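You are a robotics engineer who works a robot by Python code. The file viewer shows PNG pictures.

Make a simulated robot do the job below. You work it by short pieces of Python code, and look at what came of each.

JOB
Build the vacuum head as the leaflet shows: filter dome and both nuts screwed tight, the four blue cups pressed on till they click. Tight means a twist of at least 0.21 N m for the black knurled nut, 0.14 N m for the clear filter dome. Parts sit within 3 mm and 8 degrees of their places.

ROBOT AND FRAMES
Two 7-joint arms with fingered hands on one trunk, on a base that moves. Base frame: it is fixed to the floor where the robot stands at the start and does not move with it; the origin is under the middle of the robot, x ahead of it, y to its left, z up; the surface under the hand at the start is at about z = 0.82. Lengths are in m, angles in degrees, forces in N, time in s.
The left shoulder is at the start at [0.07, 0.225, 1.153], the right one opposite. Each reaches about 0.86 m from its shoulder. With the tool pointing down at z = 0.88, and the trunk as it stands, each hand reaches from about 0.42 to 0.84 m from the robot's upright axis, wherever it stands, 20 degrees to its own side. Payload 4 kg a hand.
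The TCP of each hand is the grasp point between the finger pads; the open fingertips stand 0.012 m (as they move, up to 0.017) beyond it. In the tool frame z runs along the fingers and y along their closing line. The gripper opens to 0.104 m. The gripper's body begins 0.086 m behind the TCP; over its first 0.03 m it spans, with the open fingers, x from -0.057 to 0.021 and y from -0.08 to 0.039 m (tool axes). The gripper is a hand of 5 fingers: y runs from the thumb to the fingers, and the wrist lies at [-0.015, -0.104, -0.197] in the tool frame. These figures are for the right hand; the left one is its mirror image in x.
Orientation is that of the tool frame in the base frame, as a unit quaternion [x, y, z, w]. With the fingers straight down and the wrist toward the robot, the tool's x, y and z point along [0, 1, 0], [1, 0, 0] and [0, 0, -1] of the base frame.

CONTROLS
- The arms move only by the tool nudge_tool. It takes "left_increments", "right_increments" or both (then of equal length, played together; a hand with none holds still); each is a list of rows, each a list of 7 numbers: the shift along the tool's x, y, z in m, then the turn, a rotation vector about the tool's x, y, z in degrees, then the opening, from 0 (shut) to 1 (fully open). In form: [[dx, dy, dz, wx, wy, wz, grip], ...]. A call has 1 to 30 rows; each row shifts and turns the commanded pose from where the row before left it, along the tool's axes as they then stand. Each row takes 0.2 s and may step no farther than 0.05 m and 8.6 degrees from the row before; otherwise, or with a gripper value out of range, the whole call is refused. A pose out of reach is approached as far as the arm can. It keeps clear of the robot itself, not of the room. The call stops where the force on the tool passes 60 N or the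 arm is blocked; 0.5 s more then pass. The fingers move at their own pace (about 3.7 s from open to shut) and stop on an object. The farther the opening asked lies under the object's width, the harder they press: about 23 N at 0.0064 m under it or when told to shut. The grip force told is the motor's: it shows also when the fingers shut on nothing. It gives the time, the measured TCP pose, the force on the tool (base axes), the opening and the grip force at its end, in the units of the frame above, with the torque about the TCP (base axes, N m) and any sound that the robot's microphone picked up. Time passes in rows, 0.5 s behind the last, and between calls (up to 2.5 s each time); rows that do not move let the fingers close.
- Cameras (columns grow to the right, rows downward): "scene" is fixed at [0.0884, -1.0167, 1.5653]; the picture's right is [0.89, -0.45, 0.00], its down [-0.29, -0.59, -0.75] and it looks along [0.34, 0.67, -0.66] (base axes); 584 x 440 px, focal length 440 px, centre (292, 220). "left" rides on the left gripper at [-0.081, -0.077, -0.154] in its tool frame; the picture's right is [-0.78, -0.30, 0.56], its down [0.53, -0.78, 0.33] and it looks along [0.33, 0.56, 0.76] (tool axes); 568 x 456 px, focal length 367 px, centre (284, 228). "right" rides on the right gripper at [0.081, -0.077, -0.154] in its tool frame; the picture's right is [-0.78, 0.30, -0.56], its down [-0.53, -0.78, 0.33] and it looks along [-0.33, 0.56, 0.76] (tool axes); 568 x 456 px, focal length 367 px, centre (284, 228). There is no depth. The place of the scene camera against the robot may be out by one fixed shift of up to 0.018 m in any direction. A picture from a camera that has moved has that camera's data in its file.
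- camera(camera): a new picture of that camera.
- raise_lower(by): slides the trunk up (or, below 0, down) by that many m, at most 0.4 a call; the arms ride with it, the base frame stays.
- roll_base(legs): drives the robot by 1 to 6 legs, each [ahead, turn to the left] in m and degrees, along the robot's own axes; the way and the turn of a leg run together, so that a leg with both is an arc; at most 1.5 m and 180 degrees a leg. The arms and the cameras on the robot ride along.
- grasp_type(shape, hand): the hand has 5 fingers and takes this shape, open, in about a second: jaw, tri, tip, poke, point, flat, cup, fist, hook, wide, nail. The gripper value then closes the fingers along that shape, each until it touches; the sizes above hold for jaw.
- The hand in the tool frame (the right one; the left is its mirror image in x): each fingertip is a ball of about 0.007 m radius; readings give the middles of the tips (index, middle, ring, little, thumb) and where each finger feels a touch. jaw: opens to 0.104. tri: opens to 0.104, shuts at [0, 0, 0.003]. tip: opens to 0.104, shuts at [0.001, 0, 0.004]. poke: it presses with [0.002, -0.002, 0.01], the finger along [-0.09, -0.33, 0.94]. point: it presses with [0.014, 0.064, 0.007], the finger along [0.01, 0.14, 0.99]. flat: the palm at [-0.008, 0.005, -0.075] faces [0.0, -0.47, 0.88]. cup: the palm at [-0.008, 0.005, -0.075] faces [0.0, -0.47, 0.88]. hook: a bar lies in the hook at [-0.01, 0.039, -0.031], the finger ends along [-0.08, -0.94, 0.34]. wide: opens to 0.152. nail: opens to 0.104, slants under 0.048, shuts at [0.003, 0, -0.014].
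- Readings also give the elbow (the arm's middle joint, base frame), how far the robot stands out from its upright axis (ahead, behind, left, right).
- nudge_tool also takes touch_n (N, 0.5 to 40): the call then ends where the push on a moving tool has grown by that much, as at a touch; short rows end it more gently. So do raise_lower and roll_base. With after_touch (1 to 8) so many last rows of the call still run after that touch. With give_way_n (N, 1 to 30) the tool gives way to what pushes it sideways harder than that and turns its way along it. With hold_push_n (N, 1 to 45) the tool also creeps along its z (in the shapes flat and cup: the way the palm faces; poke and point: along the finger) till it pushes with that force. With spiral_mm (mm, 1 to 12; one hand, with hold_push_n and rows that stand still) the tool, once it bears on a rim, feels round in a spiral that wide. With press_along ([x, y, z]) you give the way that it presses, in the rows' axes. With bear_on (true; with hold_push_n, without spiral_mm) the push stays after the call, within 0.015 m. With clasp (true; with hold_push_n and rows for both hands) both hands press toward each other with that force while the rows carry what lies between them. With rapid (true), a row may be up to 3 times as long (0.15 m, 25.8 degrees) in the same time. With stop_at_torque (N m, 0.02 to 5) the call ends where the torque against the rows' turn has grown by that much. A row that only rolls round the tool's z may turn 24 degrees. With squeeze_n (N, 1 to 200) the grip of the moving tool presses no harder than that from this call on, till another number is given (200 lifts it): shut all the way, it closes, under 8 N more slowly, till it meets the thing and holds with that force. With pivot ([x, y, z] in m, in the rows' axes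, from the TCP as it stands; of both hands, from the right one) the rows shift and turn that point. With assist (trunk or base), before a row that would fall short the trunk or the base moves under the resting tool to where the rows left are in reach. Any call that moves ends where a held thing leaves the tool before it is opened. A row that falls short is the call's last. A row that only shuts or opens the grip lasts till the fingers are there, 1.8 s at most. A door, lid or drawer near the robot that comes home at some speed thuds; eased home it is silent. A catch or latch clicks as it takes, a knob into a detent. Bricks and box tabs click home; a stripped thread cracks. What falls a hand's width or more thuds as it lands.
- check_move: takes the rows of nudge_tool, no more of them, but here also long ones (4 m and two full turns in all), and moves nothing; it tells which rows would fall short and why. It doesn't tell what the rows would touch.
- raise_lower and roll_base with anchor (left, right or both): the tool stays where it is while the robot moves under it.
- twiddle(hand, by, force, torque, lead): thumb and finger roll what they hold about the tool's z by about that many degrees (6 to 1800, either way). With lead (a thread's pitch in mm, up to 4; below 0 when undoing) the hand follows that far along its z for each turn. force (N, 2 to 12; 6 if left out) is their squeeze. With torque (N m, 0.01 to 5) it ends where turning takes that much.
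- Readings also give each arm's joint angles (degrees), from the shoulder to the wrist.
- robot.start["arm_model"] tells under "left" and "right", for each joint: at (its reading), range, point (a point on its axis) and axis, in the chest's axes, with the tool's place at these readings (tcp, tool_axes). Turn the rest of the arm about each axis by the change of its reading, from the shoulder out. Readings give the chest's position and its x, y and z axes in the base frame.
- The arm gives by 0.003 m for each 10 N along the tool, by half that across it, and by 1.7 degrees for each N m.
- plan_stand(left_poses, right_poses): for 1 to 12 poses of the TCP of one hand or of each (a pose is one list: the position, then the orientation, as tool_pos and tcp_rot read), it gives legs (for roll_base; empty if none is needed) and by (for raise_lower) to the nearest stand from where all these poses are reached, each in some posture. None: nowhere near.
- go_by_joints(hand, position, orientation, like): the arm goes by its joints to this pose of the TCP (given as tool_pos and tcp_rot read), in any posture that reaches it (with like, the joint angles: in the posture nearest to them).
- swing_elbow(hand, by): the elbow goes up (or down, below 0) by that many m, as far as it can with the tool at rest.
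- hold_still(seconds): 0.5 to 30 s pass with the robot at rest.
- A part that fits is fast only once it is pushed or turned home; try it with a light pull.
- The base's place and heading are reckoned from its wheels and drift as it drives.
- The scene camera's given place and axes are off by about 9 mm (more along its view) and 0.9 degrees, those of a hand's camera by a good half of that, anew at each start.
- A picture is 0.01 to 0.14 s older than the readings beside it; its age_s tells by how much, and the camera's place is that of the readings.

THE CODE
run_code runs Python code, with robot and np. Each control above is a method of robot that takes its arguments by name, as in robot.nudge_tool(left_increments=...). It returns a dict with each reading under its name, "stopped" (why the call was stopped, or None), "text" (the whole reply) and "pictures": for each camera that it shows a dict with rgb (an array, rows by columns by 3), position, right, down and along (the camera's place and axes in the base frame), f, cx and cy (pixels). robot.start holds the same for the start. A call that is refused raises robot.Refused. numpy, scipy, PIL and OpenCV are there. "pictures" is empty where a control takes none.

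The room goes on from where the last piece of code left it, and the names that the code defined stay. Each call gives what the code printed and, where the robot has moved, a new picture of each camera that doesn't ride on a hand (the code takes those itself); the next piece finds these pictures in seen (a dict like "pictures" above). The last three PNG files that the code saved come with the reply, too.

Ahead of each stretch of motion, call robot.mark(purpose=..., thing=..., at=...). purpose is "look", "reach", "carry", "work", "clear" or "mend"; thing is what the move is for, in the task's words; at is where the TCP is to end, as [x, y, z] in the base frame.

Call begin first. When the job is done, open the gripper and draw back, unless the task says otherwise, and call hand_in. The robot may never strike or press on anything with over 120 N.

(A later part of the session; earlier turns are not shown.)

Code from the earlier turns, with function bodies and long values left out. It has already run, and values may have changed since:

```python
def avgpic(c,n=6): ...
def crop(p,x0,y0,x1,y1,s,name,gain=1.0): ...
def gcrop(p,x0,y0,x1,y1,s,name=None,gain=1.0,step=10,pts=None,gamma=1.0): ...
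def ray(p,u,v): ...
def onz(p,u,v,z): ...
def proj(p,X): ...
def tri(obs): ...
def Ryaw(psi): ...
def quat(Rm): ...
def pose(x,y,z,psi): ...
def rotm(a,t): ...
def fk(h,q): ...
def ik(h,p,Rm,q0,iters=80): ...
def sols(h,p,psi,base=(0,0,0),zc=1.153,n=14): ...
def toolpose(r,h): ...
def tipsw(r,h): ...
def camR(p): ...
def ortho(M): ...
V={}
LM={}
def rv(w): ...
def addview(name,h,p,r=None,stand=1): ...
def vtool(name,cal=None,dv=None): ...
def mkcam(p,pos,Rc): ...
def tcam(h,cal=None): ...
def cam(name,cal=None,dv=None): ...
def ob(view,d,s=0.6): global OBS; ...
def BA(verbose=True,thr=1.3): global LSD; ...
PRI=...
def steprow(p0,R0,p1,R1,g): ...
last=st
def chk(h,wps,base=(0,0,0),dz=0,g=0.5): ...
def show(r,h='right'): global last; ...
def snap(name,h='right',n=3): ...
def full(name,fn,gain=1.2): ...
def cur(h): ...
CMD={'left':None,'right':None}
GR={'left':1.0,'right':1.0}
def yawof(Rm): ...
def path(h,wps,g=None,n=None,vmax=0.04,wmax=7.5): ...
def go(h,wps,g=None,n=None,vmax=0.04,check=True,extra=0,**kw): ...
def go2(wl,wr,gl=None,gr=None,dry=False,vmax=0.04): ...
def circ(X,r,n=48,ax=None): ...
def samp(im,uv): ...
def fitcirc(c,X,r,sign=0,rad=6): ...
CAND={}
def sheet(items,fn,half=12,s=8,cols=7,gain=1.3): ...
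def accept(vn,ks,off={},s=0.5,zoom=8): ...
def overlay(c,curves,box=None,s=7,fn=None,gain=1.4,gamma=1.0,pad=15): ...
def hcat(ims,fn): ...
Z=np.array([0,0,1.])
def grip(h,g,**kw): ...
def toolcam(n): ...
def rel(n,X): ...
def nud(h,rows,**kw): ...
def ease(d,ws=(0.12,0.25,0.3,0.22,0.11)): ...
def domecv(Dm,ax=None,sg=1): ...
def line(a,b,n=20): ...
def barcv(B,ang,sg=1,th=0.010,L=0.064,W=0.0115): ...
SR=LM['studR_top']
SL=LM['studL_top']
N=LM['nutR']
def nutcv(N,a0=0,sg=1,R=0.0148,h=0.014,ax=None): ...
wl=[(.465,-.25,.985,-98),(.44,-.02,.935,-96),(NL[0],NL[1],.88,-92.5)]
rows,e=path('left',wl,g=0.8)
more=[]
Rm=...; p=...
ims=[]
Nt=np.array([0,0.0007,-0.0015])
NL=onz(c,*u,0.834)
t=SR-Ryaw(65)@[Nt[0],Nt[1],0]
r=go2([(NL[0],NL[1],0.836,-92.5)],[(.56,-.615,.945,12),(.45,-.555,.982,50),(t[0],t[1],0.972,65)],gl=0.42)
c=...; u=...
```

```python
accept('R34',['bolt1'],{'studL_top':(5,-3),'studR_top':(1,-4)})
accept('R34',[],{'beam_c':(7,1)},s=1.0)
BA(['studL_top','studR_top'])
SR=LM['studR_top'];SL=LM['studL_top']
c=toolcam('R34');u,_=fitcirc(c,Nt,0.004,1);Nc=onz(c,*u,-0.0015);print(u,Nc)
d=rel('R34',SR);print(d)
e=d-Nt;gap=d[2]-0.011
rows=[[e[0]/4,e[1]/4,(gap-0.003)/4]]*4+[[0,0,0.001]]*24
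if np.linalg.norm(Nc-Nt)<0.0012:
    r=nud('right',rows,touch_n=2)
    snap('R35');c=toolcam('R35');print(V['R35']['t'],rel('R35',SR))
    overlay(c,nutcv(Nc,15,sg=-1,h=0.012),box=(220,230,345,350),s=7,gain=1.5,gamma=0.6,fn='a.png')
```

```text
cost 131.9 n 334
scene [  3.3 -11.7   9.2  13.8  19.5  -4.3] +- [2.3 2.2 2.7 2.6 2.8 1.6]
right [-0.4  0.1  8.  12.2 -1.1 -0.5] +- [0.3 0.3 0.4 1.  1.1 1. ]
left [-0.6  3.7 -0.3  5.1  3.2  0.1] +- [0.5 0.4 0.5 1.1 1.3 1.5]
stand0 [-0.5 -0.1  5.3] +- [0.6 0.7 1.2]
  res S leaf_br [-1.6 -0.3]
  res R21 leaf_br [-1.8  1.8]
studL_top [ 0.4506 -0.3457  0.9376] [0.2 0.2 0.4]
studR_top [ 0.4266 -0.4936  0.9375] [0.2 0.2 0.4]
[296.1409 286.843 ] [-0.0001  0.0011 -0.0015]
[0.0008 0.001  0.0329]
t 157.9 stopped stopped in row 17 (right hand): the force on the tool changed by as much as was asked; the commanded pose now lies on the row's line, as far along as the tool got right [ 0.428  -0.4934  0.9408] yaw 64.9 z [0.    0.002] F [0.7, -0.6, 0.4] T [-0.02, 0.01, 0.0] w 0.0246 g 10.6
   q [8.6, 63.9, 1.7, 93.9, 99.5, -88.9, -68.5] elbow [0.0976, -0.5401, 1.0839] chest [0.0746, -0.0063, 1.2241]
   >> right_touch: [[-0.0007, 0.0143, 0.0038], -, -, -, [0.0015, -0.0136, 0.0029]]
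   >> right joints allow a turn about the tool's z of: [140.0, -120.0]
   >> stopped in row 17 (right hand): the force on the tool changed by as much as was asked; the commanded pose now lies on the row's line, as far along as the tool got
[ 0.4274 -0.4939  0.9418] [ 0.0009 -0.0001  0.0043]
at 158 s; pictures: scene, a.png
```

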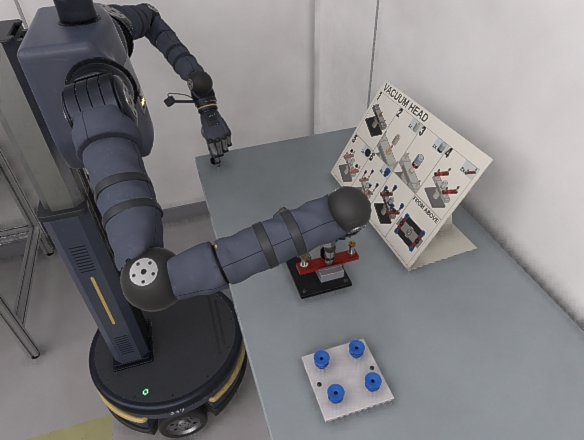

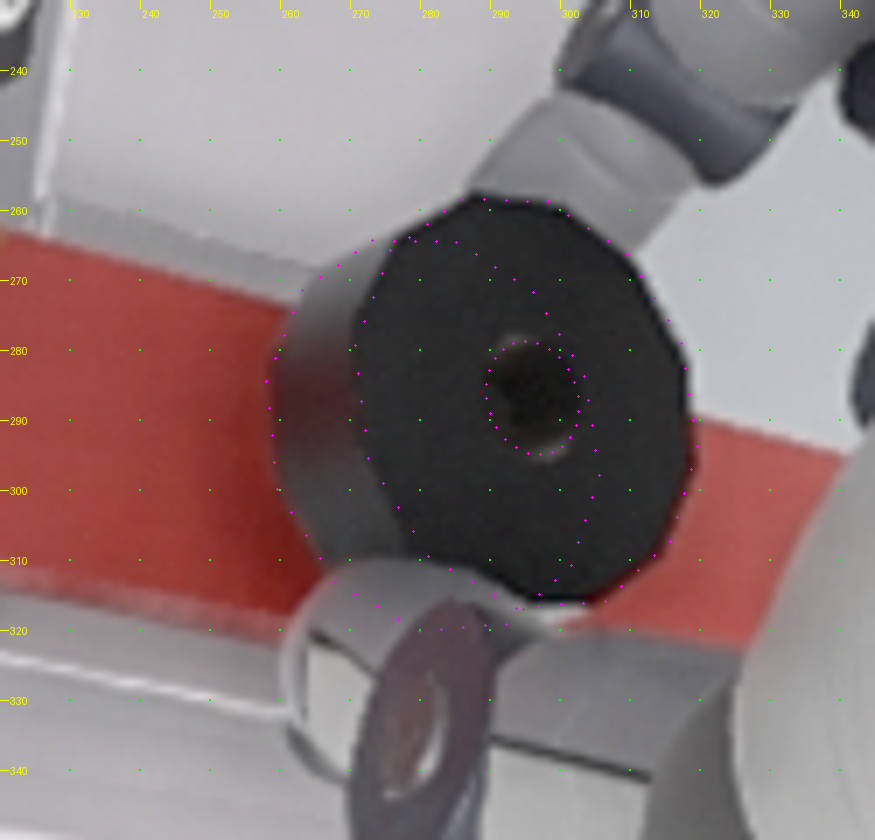

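```python
robot.mark(purpose='work',thing='right black knurled nut',at=[float(SR[0]),float(SR[1]),0.931])
r=robot.twiddle(hand='right',by=360,force=8,torque=0.29,lead=2.0);show(r);CMD['right']=None
snap('R36');print(V['R36']['t'],rel('R36',SR))
def nutz(n,S_):
    c=cam(n);t=V[n]['t'];X=S_*[1,1,0]+(t[2]+0.001)*Z
    u,_=fitcirc(c,X,0.0146,0,6)
    o,d=ray(c,*u);s=((S_-o)[:2]@d[:2])/(d[:2]@d[:2]);return u,o+s*d
print(nutz('R35',SR),nutz('R36',SR))
hcat([overlay(toolcam(n),nutcv(Nc,15,sg=-1,h=0.012),box=(200,230,335,350),s=5,gain=1.5,gamma=0.6) for n in['R35','R36']],'a.png')
```

```text
t 176.5 stopped None right [ 0.4274 -0.4928  0.9404] yaw 64.9 z [0.    0.002] F [0.2, -0.3, -0.3] T [0.0, 0.0, -0.01] w 0.0317 g 0.1
   q [8.5, 63.7, 1.6, 93.9, 99.3, -88.8, -68.6] elbow [0.0976, -0.5401, 1.0839] chest [0.0745, -0.0063, 1.2241]
   >> fingers rolled: 358.0
   >> strokes: 9
[ 0.4267 -0.493   0.9405] [-0.0002 -0.0006  0.003 ]
(array([295.8084, 286.4615]), array([ 0.4265, -0.4933,  0.9451])) (array([290.5404, 290.7602]), array([ 0.4265, -0.4933,  0.9381]))
at 176 s; pictures: scene, a.png
```

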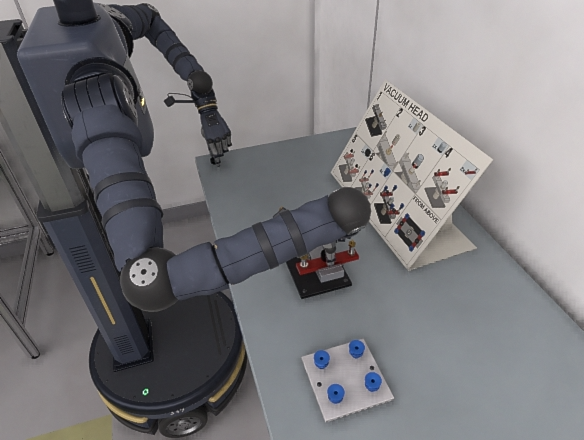

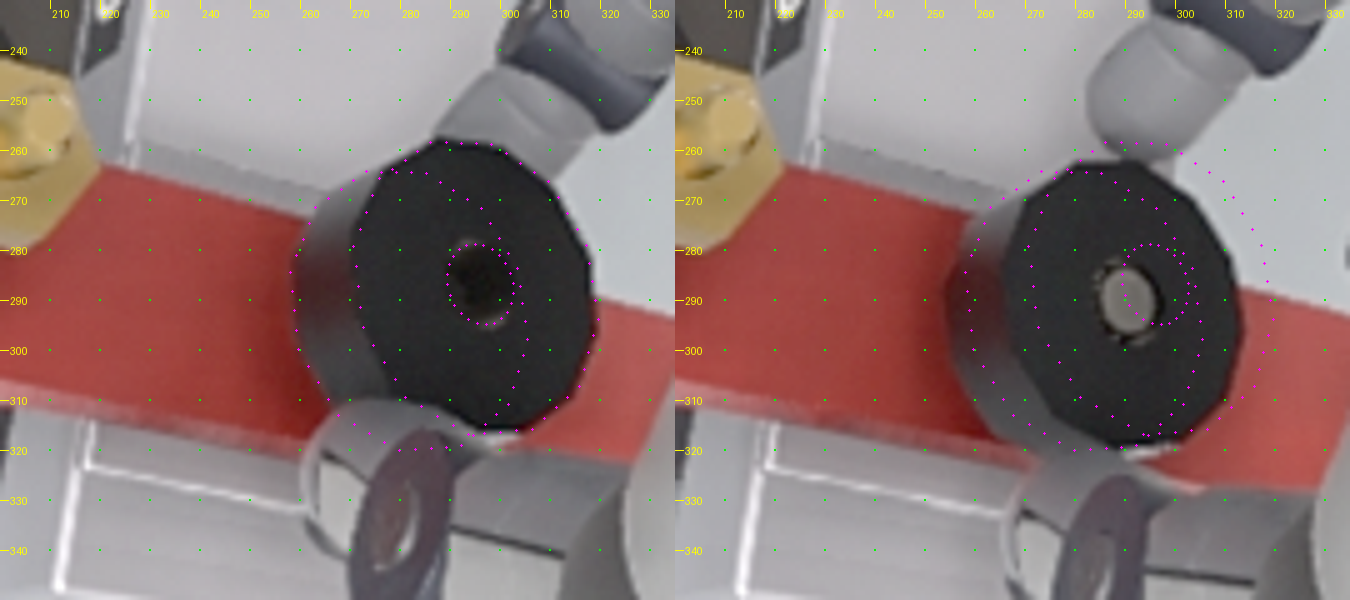

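```python
r=nud('right',[[0,0,0.0015,0,0,0,0.335],[0,0,0.002,0,0,0,0.335],[0,0,0.0013,0,0,0,0.335]])
snap('R37')
r=robot.twiddle(hand='right',by=360,force=8,torque=0.29,lead=2.5);show(r);CMD['right']=None
snap('R38');print(V['R37']['t'],V['R38']['t'])
print(nutz('R37',SR),nutz('R38',SR))
hcat([overlay(toolcam(n),nutcv(Nc,15,sg=-1,h=0.012),box=(200,230,335,350),s=5,gain=1.5,gamma=0.6) for n in['R37','R38']],'a.png')
```

```text
t 177.6 stopped None right [ 0.4267 -0.4936  0.9347] yaw 64.9 z [0.    0.002] F [0.2, 0.2, 0.1] T [0.01, -0.02, 0.0] w 0.0351 g 0.1
   q [8.0, 63.5, 1.6, 93.7, 99.0, -88.4, -69.1] elbow [0.0951, -0.5375, 1.0818] chest [0.0744, -0.0062, 1.2241]
   >> right joints allow a turn about the tool's z of: [140.0, -130.0]
t 200.7 stopped None right [ 0.4263 -0.4921  0.9322] yaw 64.9 z [0.    0.002] F [0.1, 0.5, 0.7] T [-0.01, 0.01, 0.01] w 0.0307 g 0.1
   q [8.0, 63.3, 1.5, 93.5, 98.9, -88.3, -69.3] elbow [0.094, -0.5375, 1.0809] chest [0.0744, -0.0062, 1.2241]
   >> left_mean force: [-0.15, 0.06, 0.04]
   >> right_mean force: [0.22, 0.04, 0.02]
   >> fingers rolled: 362.0
   >> strokes: 10
[ 0.426  -0.4941  0.9346] [ 0.4265 -0.4931  0.9327]
(array([297.5226, 288.2192]), array([ 0.4267, -0.494 ,  0.9368])) (array([297.1005, 287.9063]), array([ 0.4264, -0.4931,  0.9358]))
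at 201 s; pictures: scene, a.png
```

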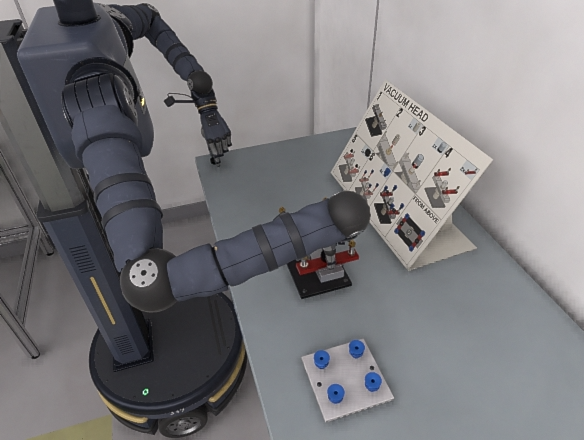

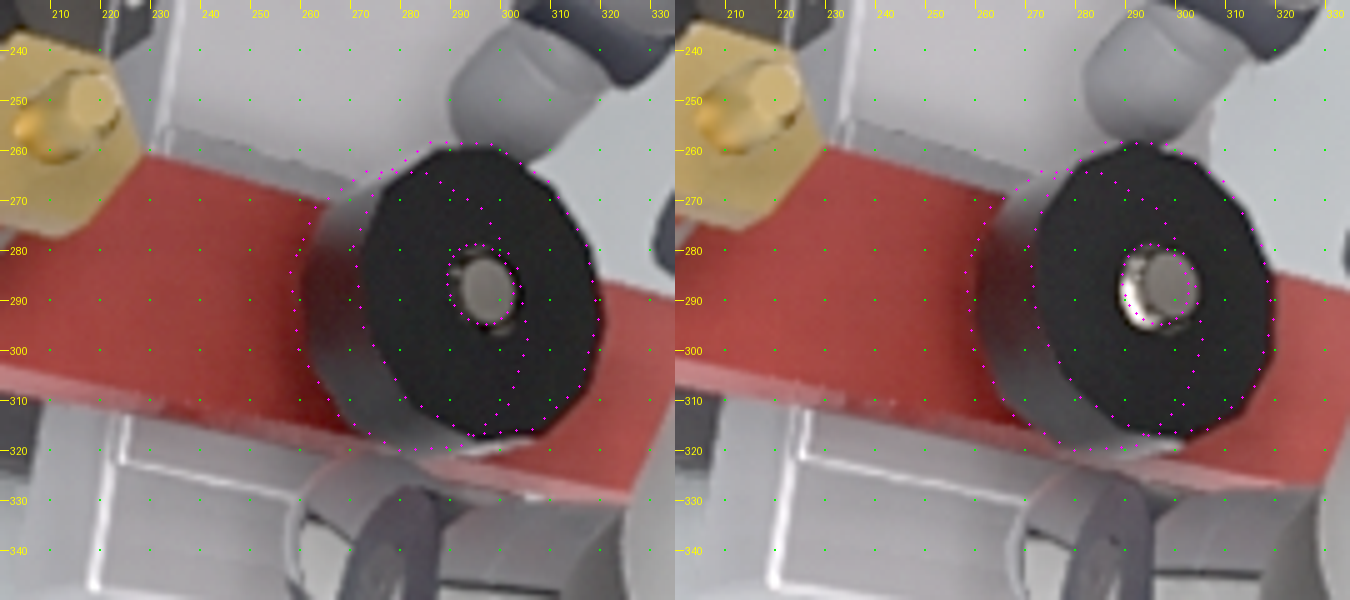

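```python
r=robot.twiddle(hand='right',by=1200,force=8,torque=0.29,lead=0.4);show(r);CMD['right']=None
snap('R39');print(V['R39']['t'],nutz('R39',SR))
overlay(toolcam('R39'),nutcv(Nc,15,sg=-1,h=0.012),box=(170,210,355,370),s=6,gain=1.5,gamma=0.6,fn='a.png')
```

```text
t 228.1 stopped the twist at the wrist rose to the torque asked for right [ 0.4277 -0.4921  0.9324] yaw -15.5 z [0.006 0.005] F [-0.8, 0.5, -0.5] T [0.01, 0.0, 0.02] w 0.0352 g 0.1
   q [-15.5, 53.7, 20.1, 124.0, 46.6, -74.7, 22.6] elbow [0.0274, -0.5022, 1.0354] chest [0.0745, -0.0062, 1.2241]
   >> left_mean force: [-0.08, -0.15, 0.07]
   >> right_mean force: [0.22, 0.09, 0.1]
   >> fingers rolled: 205.0
   >> strokes: 6
[ 0.4279 -0.492   0.932 ] (array([300.4782, 291.8912]), array([ 0.4262, -0.4938,  0.9355]))
at 228 s; pictures: scene, a.png
```

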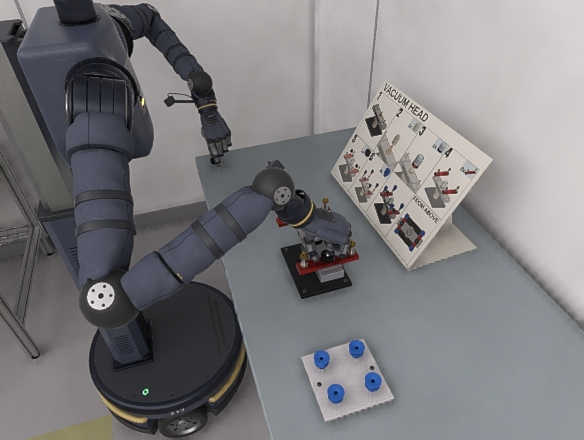

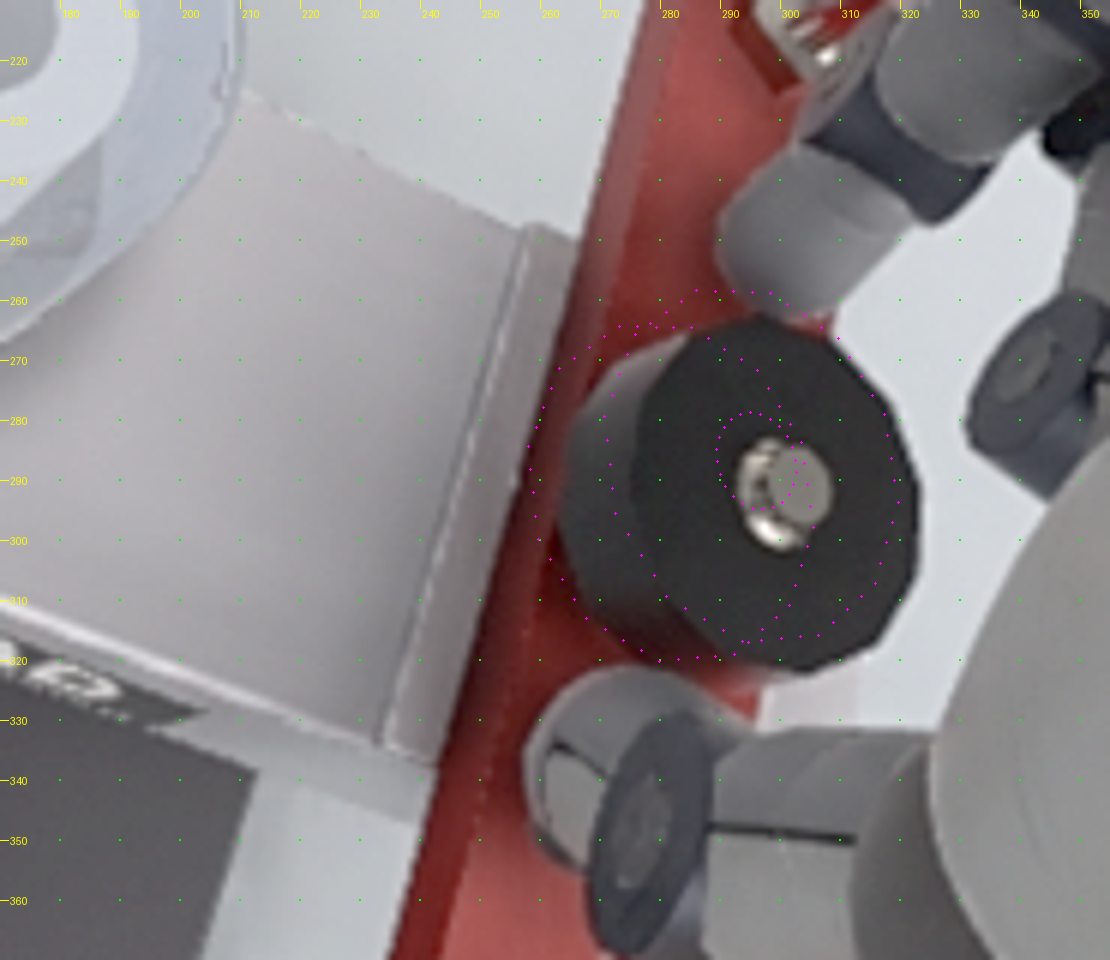

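```python
Nn=LM['nutR'];print(Nn)
ims=[gcrop(cam('R21'),402,38,440,76,16,gain=1.6,gamma=0.6),overlay(cam('R21'),nutcv(Nn,0,h=0.012),box=(402,38,440,76),s=16,gain=1.6,gamma=0.6)]
hcat(ims,'a.png')
addview('S6','scene',avgpic('scene',4))
gcrop(cam('S6'),290,225,370,285,14,'b.png',gain=1.5,gamma=0.8)
print(tri([(cam('R21'),424.4,54.3),(cam('R29'),247,304.8),(cam('R16'),431.3,402.2),(cam('R31'),293.3,290.2)]))
print(tri([(cam('R13'),37.7,198.5),(cam('L16'),329.1,319),(cam('L17'),289.8,301.2)]))
```

```text
[ 0.6738 -0.6332  0.8352]
(array([ 0.674 , -0.6332,  0.8352]), [array([0.2, 0.3]), array([-0.2, -0.1]), array([ 0.2, -0.3]), array([-0.6,  0.2])])
(array([0.3804, 0.1089, 0.8358]), [array([ 1.3, -0.5]), array([ 0.8, -0.2]), array([-0.1, -0.7])])
at 228 s; pictures: a.png, b.png
```

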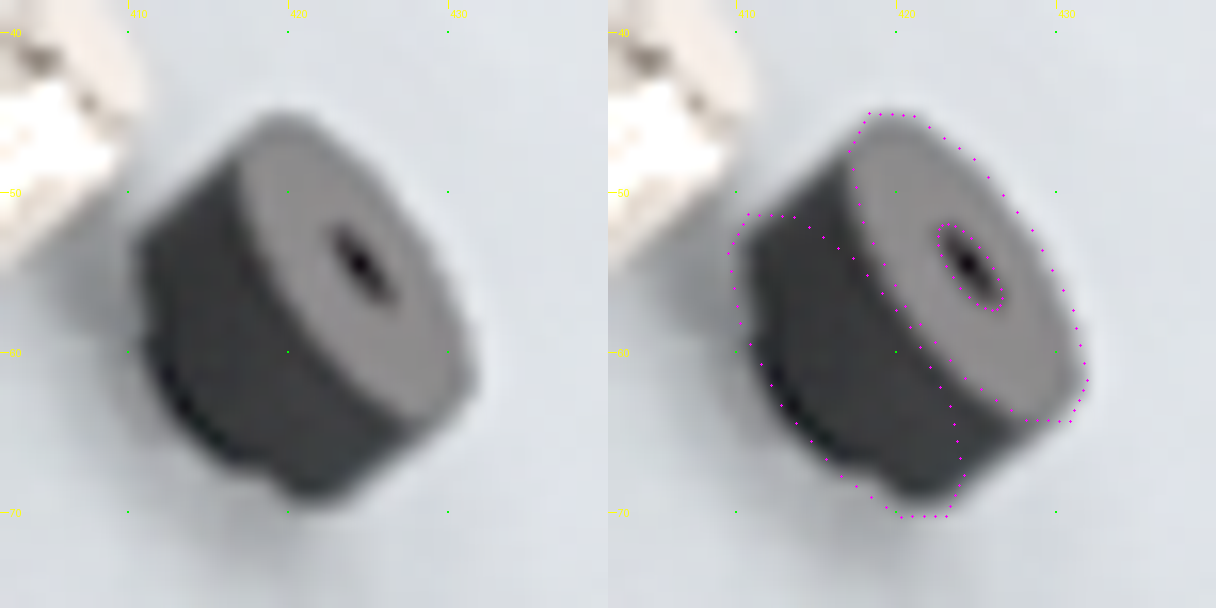

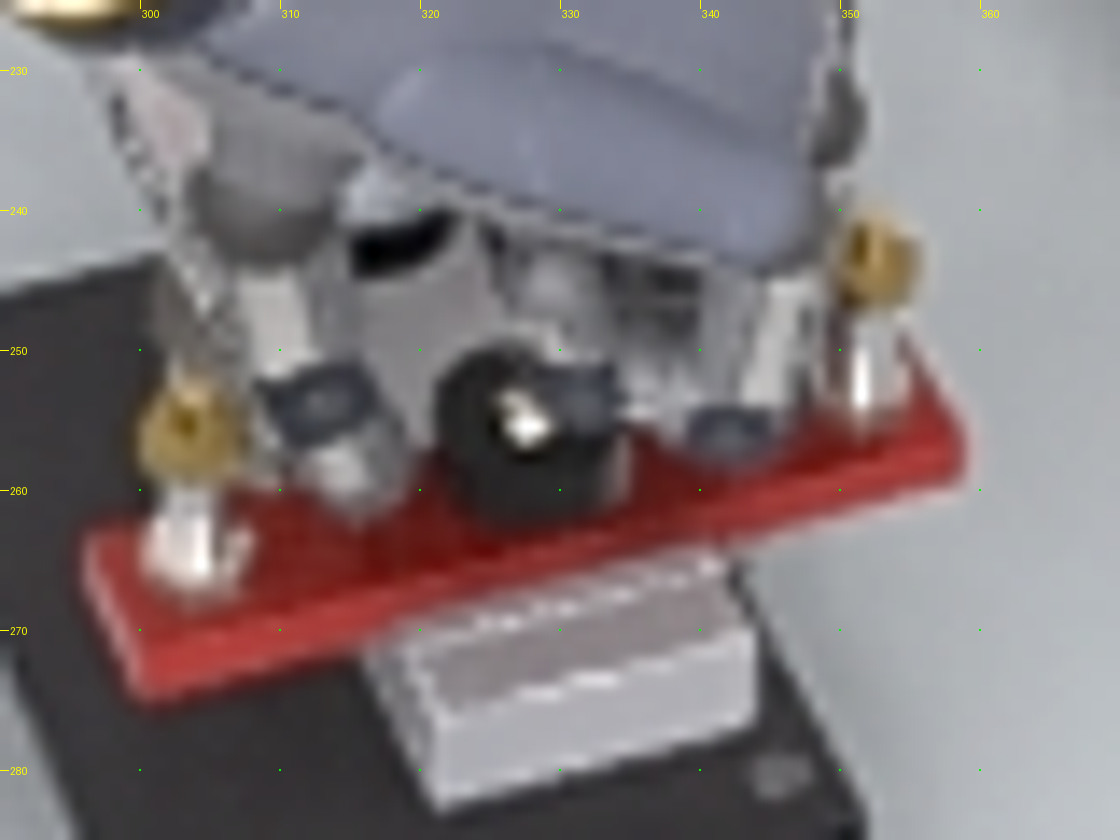

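```python
robot.mark(purpose='clear',thing='right black knurled nut',at=[float(SR[0]),float(SR[1]),0.978])
r=nud('right',[[0,0,-0.004,0,0,0,0.35],[0,0,-0.012,0,0,0,0.35],[0,0,-0.015,0,0,0,0.35],[-0.001,0,-0.011,0,0,0,0.35],[-0.003,0,-0.004,0,0,0,0.35]])
snap('R40')
snap('L18','left');c=cam('L18');u,_=fitcirc(c,NL,0.004,1,8);d=rel('L18',onz(c,*u,0.8352));print(u,d)
if np.linalg.norm(u-[289.8,301.2])<3:
    robot.mark(purpose='reach',thing='near black knurled nut',at=[float(NL[0]),float(NL[1]),0.8335])
    r=nud('left',[[d[0]/2,d[1]/2,0.002,0,0,0,0.38],[d[0]/2,d[1]/2,0.0015,0,0,0,0.38],[0,0,0,0,0,0,0.18]],squeeze_n=11)
    snap('L19','left')
    robot.mark(purpose='carry',thing='near black knurled nut',at=[float(SL[0]),float(SL[1]),0.937])
    if last['left_width']>0.022:
        r=nud('left',[[0,0,-0.004],[0.001,0.001,-0.009],[0.003,0.002,-0.012],[0.004,0.004,-0.008]])
    snap('L20','left');ims=[]
    for n in['L19','L20']:
        c=toolcam(n);u,_=fitcirc(c,[0,0,-0.002],0.004,1);Nt=onz(c,*u,-0.002);print(u,Nt,V[n]['t'])
        ims.append(overlay(c,nutcv(Nt,15,sg=-1,h=0.0115),box=(240,250,335,350),s=7,gain=1.5,gamma=0.6))
    hcat(ims,'a.png')
gcrop(cam('L12'),230,0,335,105,11,'b.png',gain=1.5,gamma=0.7)
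full('R40','c.png')
```

```text
t 229.7 stopped None right [ 0.4258 -0.4952  0.9781] yaw -15.5 z [0.008 0.003] F [-0.3, 0.2, 0.5] T [0.0, 0.0, -0.01] w 0.037 g 0.1
   q [-13.0, 57.5, 24.6, 125.7, 52.5, -80.4, 23.6] elbow [0.0349, -0.5151, 1.0533] chest [0.0745, -0.0062, 1.2241]
   >> right joints allow a turn about the tool's z of: [60.0, -200.0]
[290.2175 301.5053] [-0.001  -0.0003  0.002 ]
t 231.3 stopped None left [0.3801 0.1078 0.8351] yaw -92.3 z [0.006 0.004] F [0.2, 0.6, 0.3] T [0.02, -0.01, -0.03] w 0.0276 g 5.0
   q [55.1, 72.1, -98.0, 133.9, 65.0, -34.2, -21.3] elbow [0.3321, 0.4888, 1.1506] chest [0.0745, -0.0062, 1.2241]
   >> left_touch: [[0.0, 0.0151, 0.0036], -, -, -, [-0.0001, -0.0158, 0.0025]]
   >> left joints allow a turn about the tool's z of: [230.0, -40.0]
t 232.6 stopped None left [0.3873 0.1017 0.8678] yaw -92.4 z [0.006 0.004] F [0.2, 0.6, -0.1] T [0.0, 0.01, -0.02] w 0.0259 g 4.7
   q [58.9, 72.8, -95.0, 136.9, 69.8, -38.6, -20.5] elbow [0.3357, 0.49, 1.1628] chest [0.0746, -0.0063, 1.2241]
   >> left_touch: [[0.0012, 0.0142, 0.004], -, -, -, [0.0002, -0.0169, 0.0034]]
   >> left joints allow a turn about the tool's z of: [230.0, -20.0]
[283.7701 301.2207] [ 0.0003 -0.0002 -0.002 ] [0.3806 0.1082 0.8355]
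[283.8701 301.6207] [ 0.0003 -0.0004 -0.002 ] [0.3873 0.1008 0.8681]
at 233 s; pictures: scene, a.png, b.png, c.png
```

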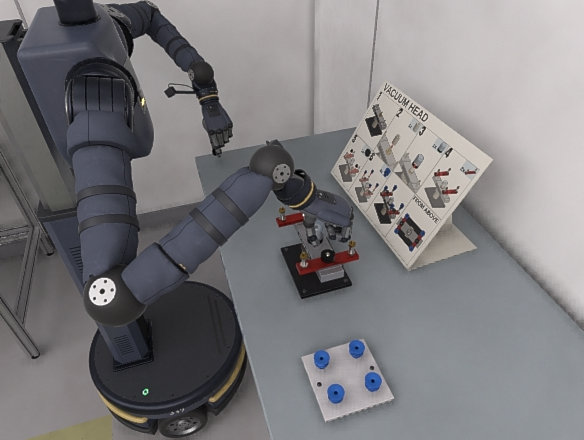

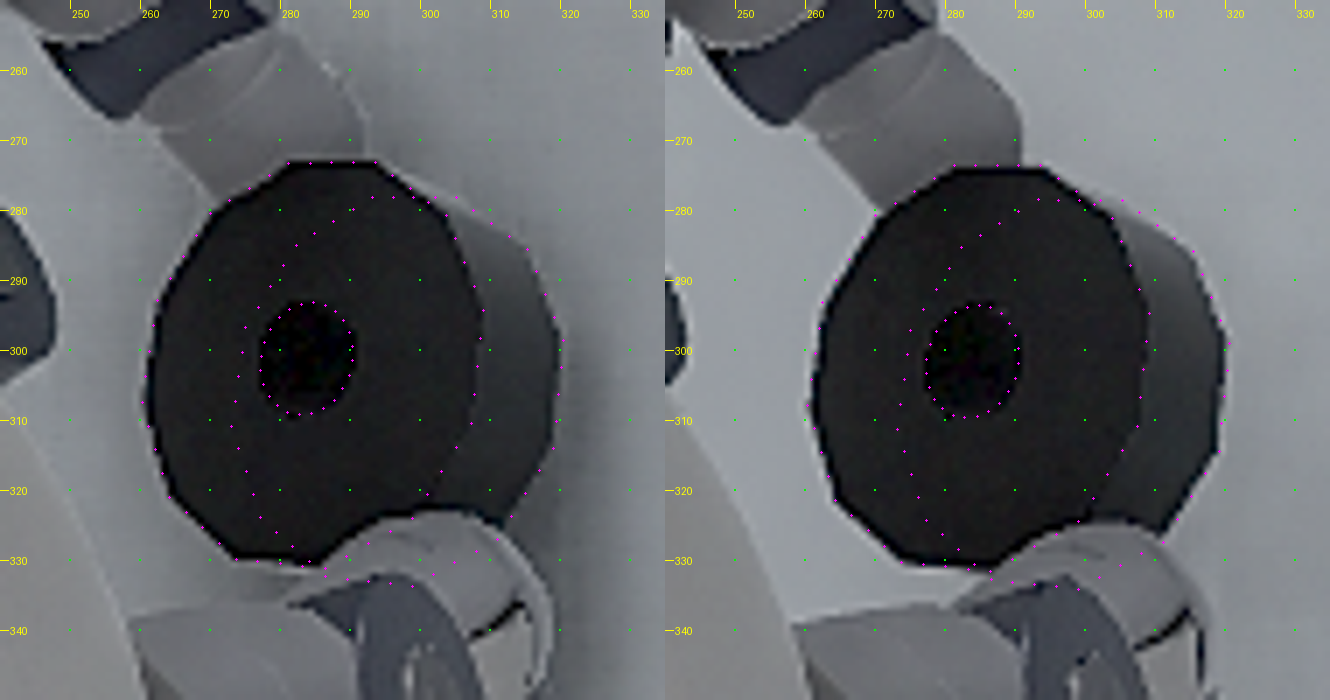

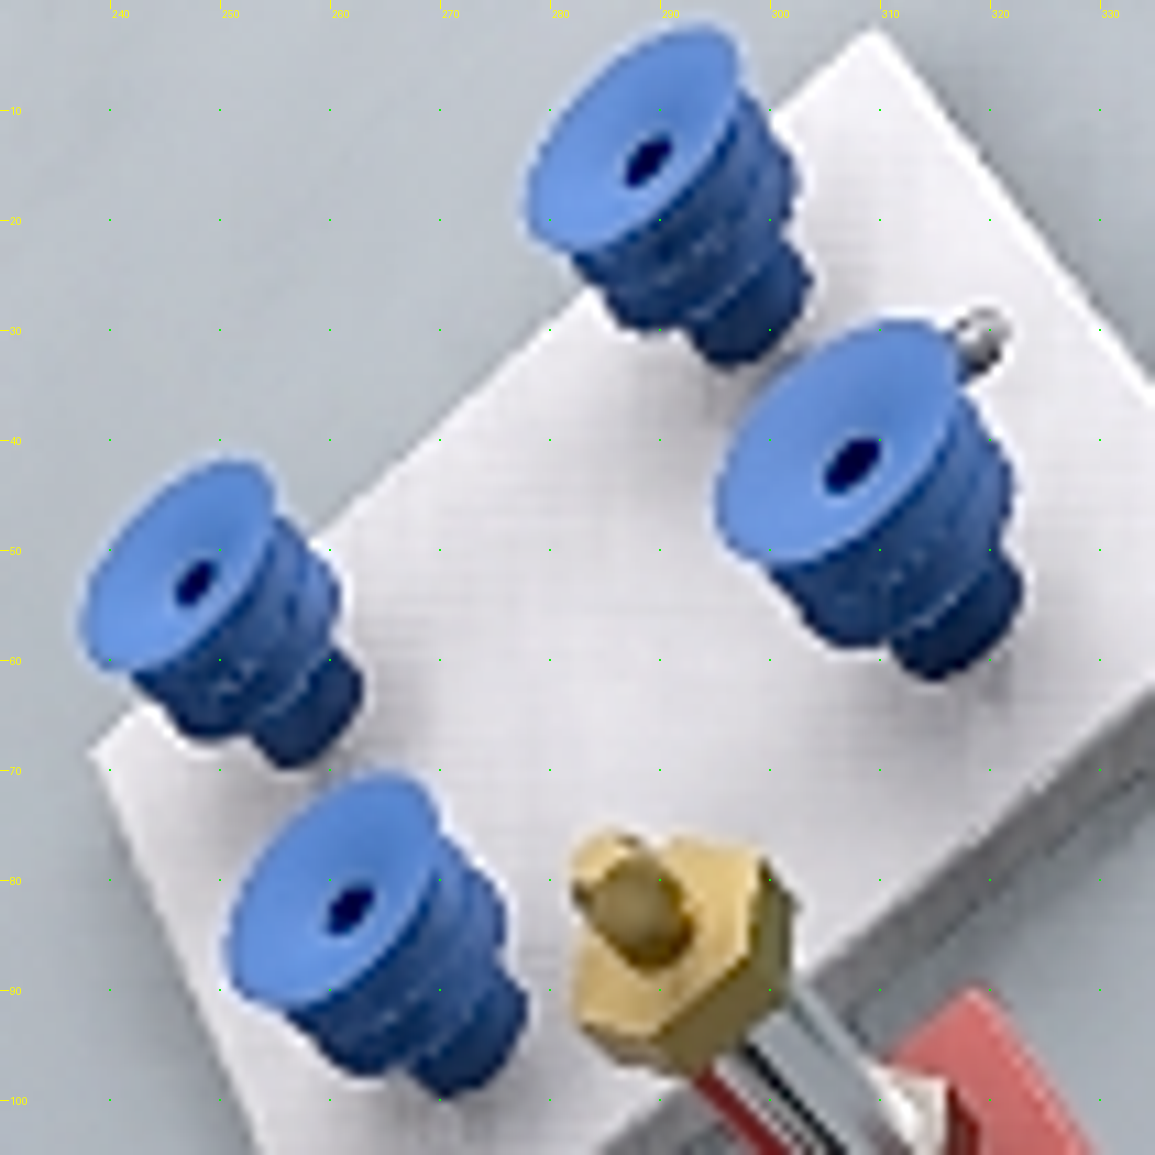

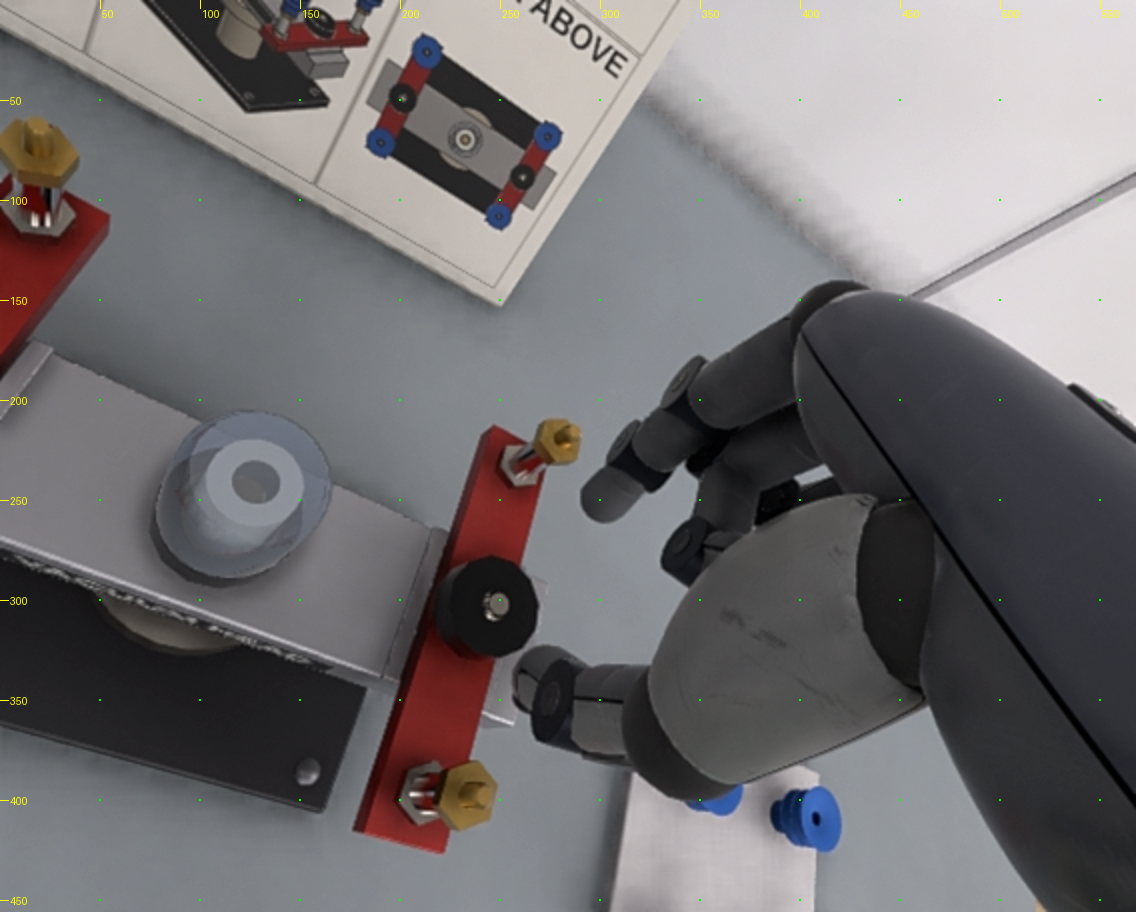

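```python
Nt=np.array([0.0009,0.0,0.0]);t=SL-Ryaw(-55)@[Nt[0],Nt[1],0];CB=LM['cupB']
wl=[(.43,.02,.92,-90),(.46,-.18,.982,-75),(t[0],t[1],.976,-55)]
rows,e=path('left',wl);print(robot.check_move(left_increments=rows+[[0,0,.042,0,0,0,.3],[0,0,0,0,0,75,.3]])['text'].split('\n')[0])
r=go2(wl,[(.412,-.57,.972,8),(.397,-.645,.925,30),(CB[0],CB[1],0.89,35)],gr=0.8)
if r:
    snap('R41');snap('L21','left');full('L21','a.png',1.5);full('R41','b.png')
    sheet({'L21':['studL_top','studR_top','bolt1','bolt2','beam_c2','pLN','pRF'],'R40':['studR_top','bolt2','pRN','pRF','pLF','cupD'],'R41':['cupA','cupB','cupD']},'c.png',half=14,cols=6)
```

```text
every row is in reach
t 235.9 stopped None left [ 0.4494 -0.3461  0.9776] yaw -54.6 z [0.001 0.003] F [-0.5, 0.3, -0.2] T [-0.03, 0.01, 0.02] w 0.0271 g 4.7
   q [78.9, -14.4, -88.4, 82.7, 48.5, -70.8, 56.4] elbow [0.4701, 0.0498, 1.1652] chest [0.0746, -0.0063, 1.2241]
   >> left_touch: [[0.0006, 0.014, 0.0038], -, -, -, [0.0007, -0.0162, 0.0034]]
   >> left joints allow a turn about the tool's z of: [70.0, -20.0]
   >> right joints allow a turn about the tool's z of: [230.0, -100.0]
t 235.9 stopped None right [ 0.3947 -0.6607  0.8907] yaw 35.2 z [-0.001 -0.002] F [-0.4, -0.9, -0.3] T [0.02, -0.01, 0.0] w 0.0836 g 0.1
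   q [2.0, 62.7, 14.6, 67.8, 93.5, -82.0, -72.9] elbow [0.0818, -0.5358, 1.0785] chest [0.0746, -0.0063, 1.2241]
   >> left_touch: [[0.0006, 0.014, 0.0038], -, -, -, [0.0007, -0.0162, 0.0034]]
   >> left joints allow a turn about the tool's z of: [70.0, -20.0]
   >> right joints allow a turn about the tool's z of: [230.0, -100.0]
at 236 s; pictures: scene, a.png, b.png, c.png
```

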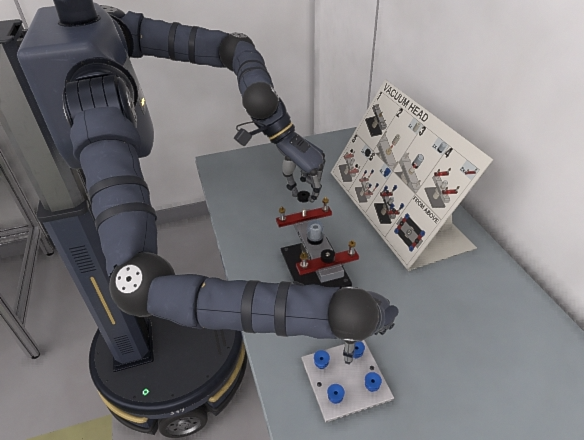

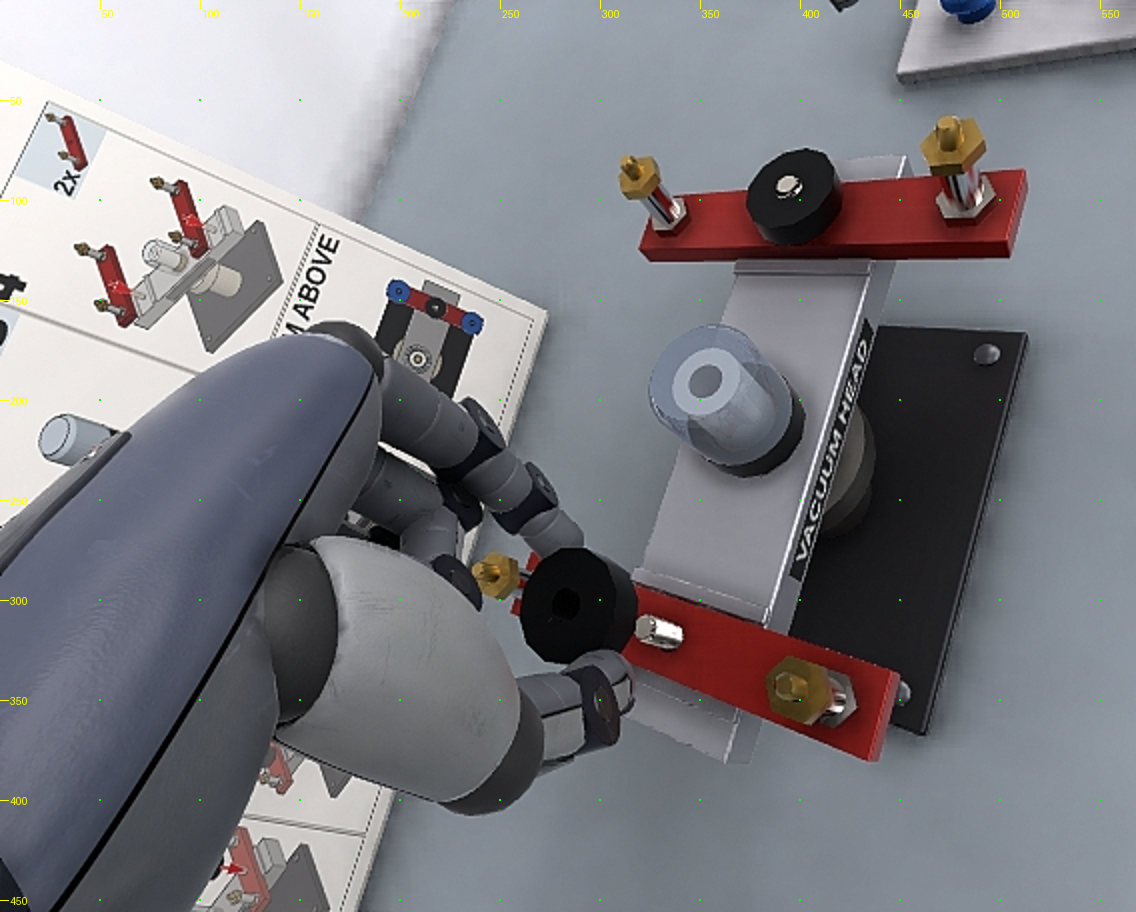

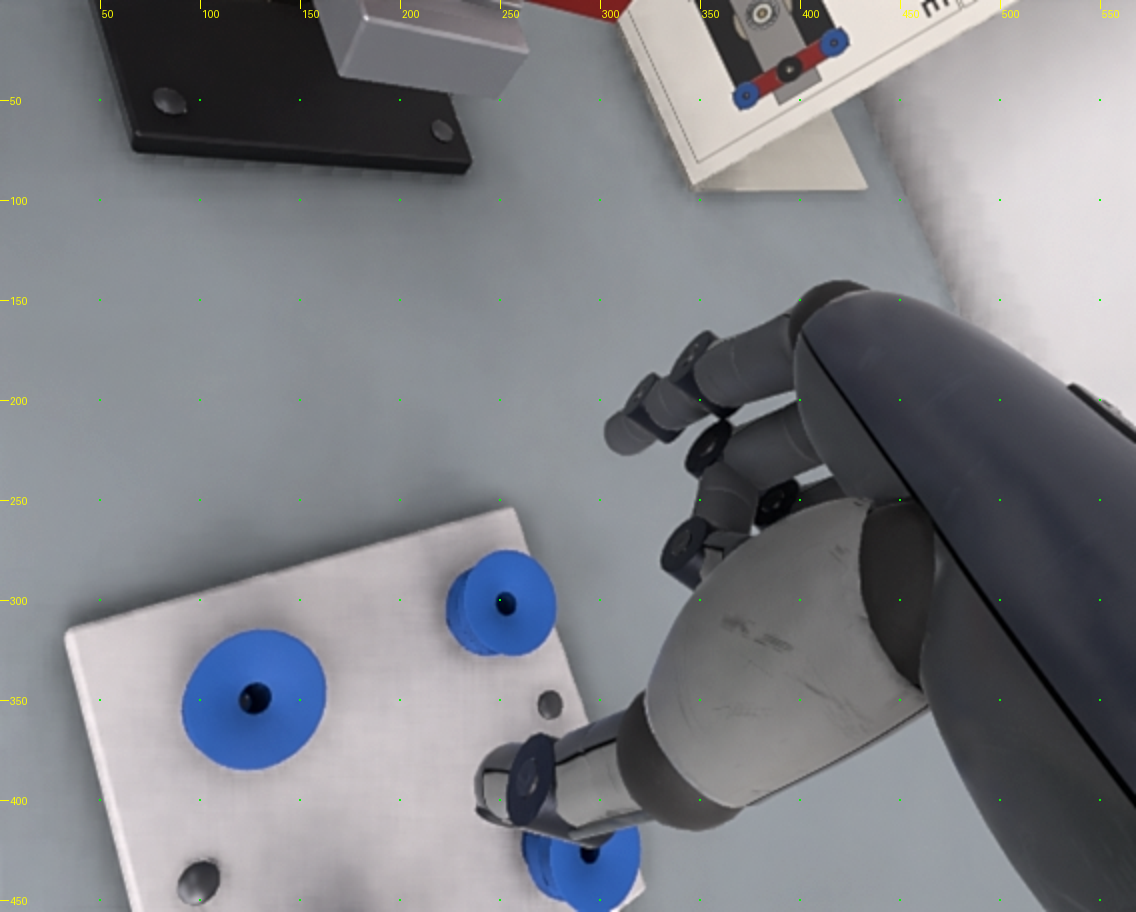

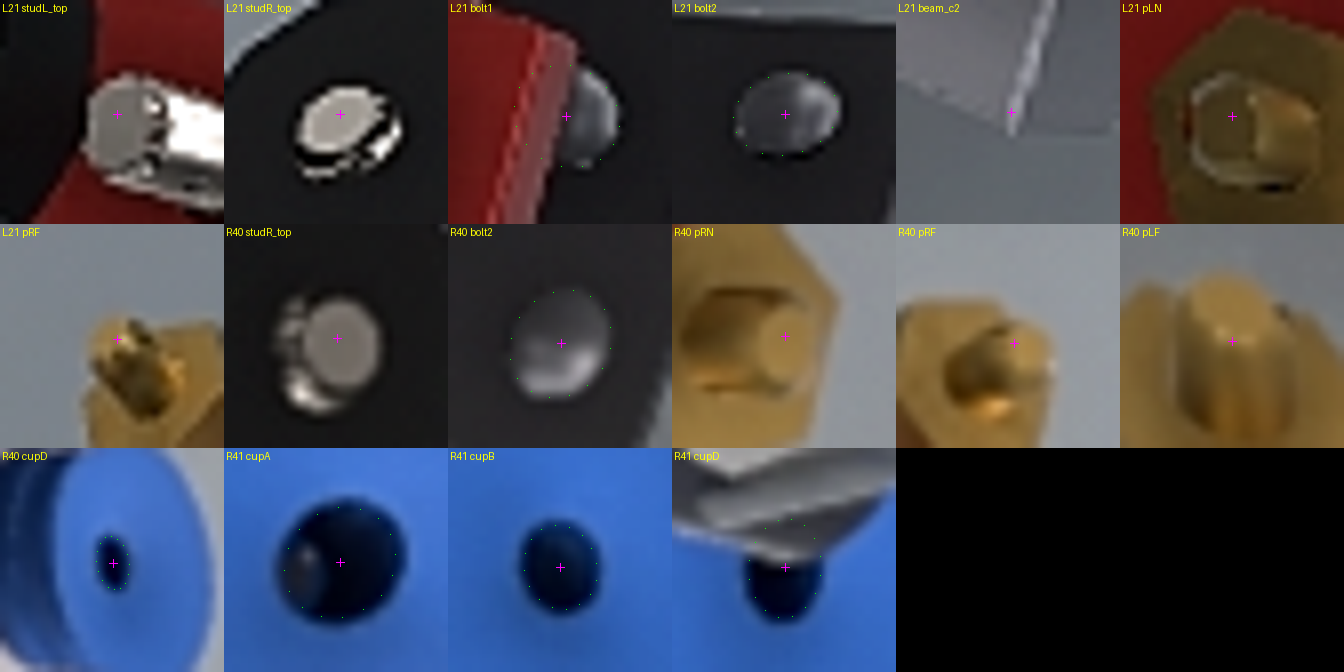

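```python
accept('L21',['bolt2'],{'studL_top':(0,8),'studR_top':(3,4),'pLN':(-9,8)})
accept('R40',['bolt2','cupD'],{'studR_top':(4,5)})
accept('R41',['cupB'],{'cupA':(1,-1)})
ob('R40',{'qRN':CAND['R40','pRN']+np.array([2,5])/8,'qRF':CAND['R40','pRF']+np.array([14,-1])/8});ob('L21',{'qRF':CAND['L21','pRF']+np.array([-5,-6])/8})
LM['qRN']=LM['pRN'].copy();LM['qRF']=LM['pRF'].copy()
PRI.append(lambda l:np.array([l['pRN'][2]-l['qRN'][2],l['pRN'][2]-l['qRF'][2]])/0.0003)
BA(['studL_top','studR_top','qRN','qRF','pLN','cupA','cupB'])
SR=LM['studR_top'];SL=LM['studL_top']
c=toolcam('L21');u,_=fitcirc(c,Nt,0.004,1);Nc=onz(c,*u,-0.0005);print(u,Nc)
d=rel('L21',SL);print(d)
e=d-(Nt+Nc)/2;gap=d[2]-0.0147
rows=[[e[0]/5,e[1]/5,(gap-0.003)/5]]*5+[[0,0,0.001]]*20
if np.linalg.norm((Nc-Nt)[:2])<0.0012:
    r=nud('left',rows,touch_n=2.5)
    snap('L22','left');c=toolcam('L22');print(V['L22']['t'],rel('L22',SL),nutz('L22',SL))
    overlay(c,nutcv(Nc,15,sg=-1,h=0.0115),box=(230,240,355,360),s=7,gain=1.5,gamma=0.6,fn='a.png')
```

```text
cost 138.9 n 354
scene [  2.8 -11.7   9.2  13.9  19.6  -4.9] +- [2.3 2.  2.6 2.6 2.7 1.6]
right [-0.3  0.1  7.9 12.5 -0.9 -0. ] +- [0.3 0.3 0.4 0.9 1.  0.9]
left [-0.6  3.7 -0.3  5.3  2.7  0.6] +- [0.5 0.4 0.5 1.1 1.2 1.3]
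stand0 [-0.5 -0.   5.3] +- [0.6 0.7 1.2]
  res S leaf_br [-1.7 -0.3]
  res R21 leaf_br [-1.8  1.8]
studL_top [ 0.4506 -0.3457  0.9376] [0.2 0.2 0.4]
studR_top [ 0.4264 -0.4936  0.9375] [0.2 0.2 0.4]
qRN [ 0.3758 -0.4858  0.9577] [0.4 0.5 0.6]
qRF [ 0.4784 -0.5017  0.9577] [0.5 0.5 0.6]
pLN [ 0.3997 -0.3368  0.9578] [0.3 0.3 0.5]
cupA [ 0.3249 -0.6491  0.8513] [0.4 0.4 0.6]
cupB [ 0.3941 -0.6605  0.8513] [0.4 0.4 0.6]
[283.0395 301.6588] [ 0.0016  0.0006 -0.0005]
[0.0015 0.0009 0.0403]
t 241.1 stopped stopped in row 24 (left hand): the force on the tool changed by as much as was asked; the commanded pose now lies on the row's line, as far along as the tool got left [ 0.4515 -0.346   0.9394] yaw -54.7 z [ 0.003 -0.001] F [-0.9, -1.0, 0.8] T [-0.06, -0.01, 0.0] w 0.026 g 6.3
   q [74.9, -14.2, -91.5, 81.0, 44.7, -67.5, 56.7] elbow [0.4675, 0.0524, 1.1401] chest [0.0742, -0.0066, 1.2241]
   >> left_touch: [[0.0, 0.0148, 0.0041], -, -, -, [0.0002, -0.016, 0.0031]]
   >> left joints allow a turn about the tool's z of: [70.0, -20.0]
   >> stopped in row 24 (left hand): the force on the tool changed by as much as was asked; the commanded pose now lies on the row's line, as far along as the tool got
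[ 0.4507 -0.346   0.9391] [ 0.0001 -0.0003  0.0016] (array([284.0129, 301.5462]), array([ 0.4506, -0.3456,  0.9412]))
at 241 s; pictures: scene, a.png
```

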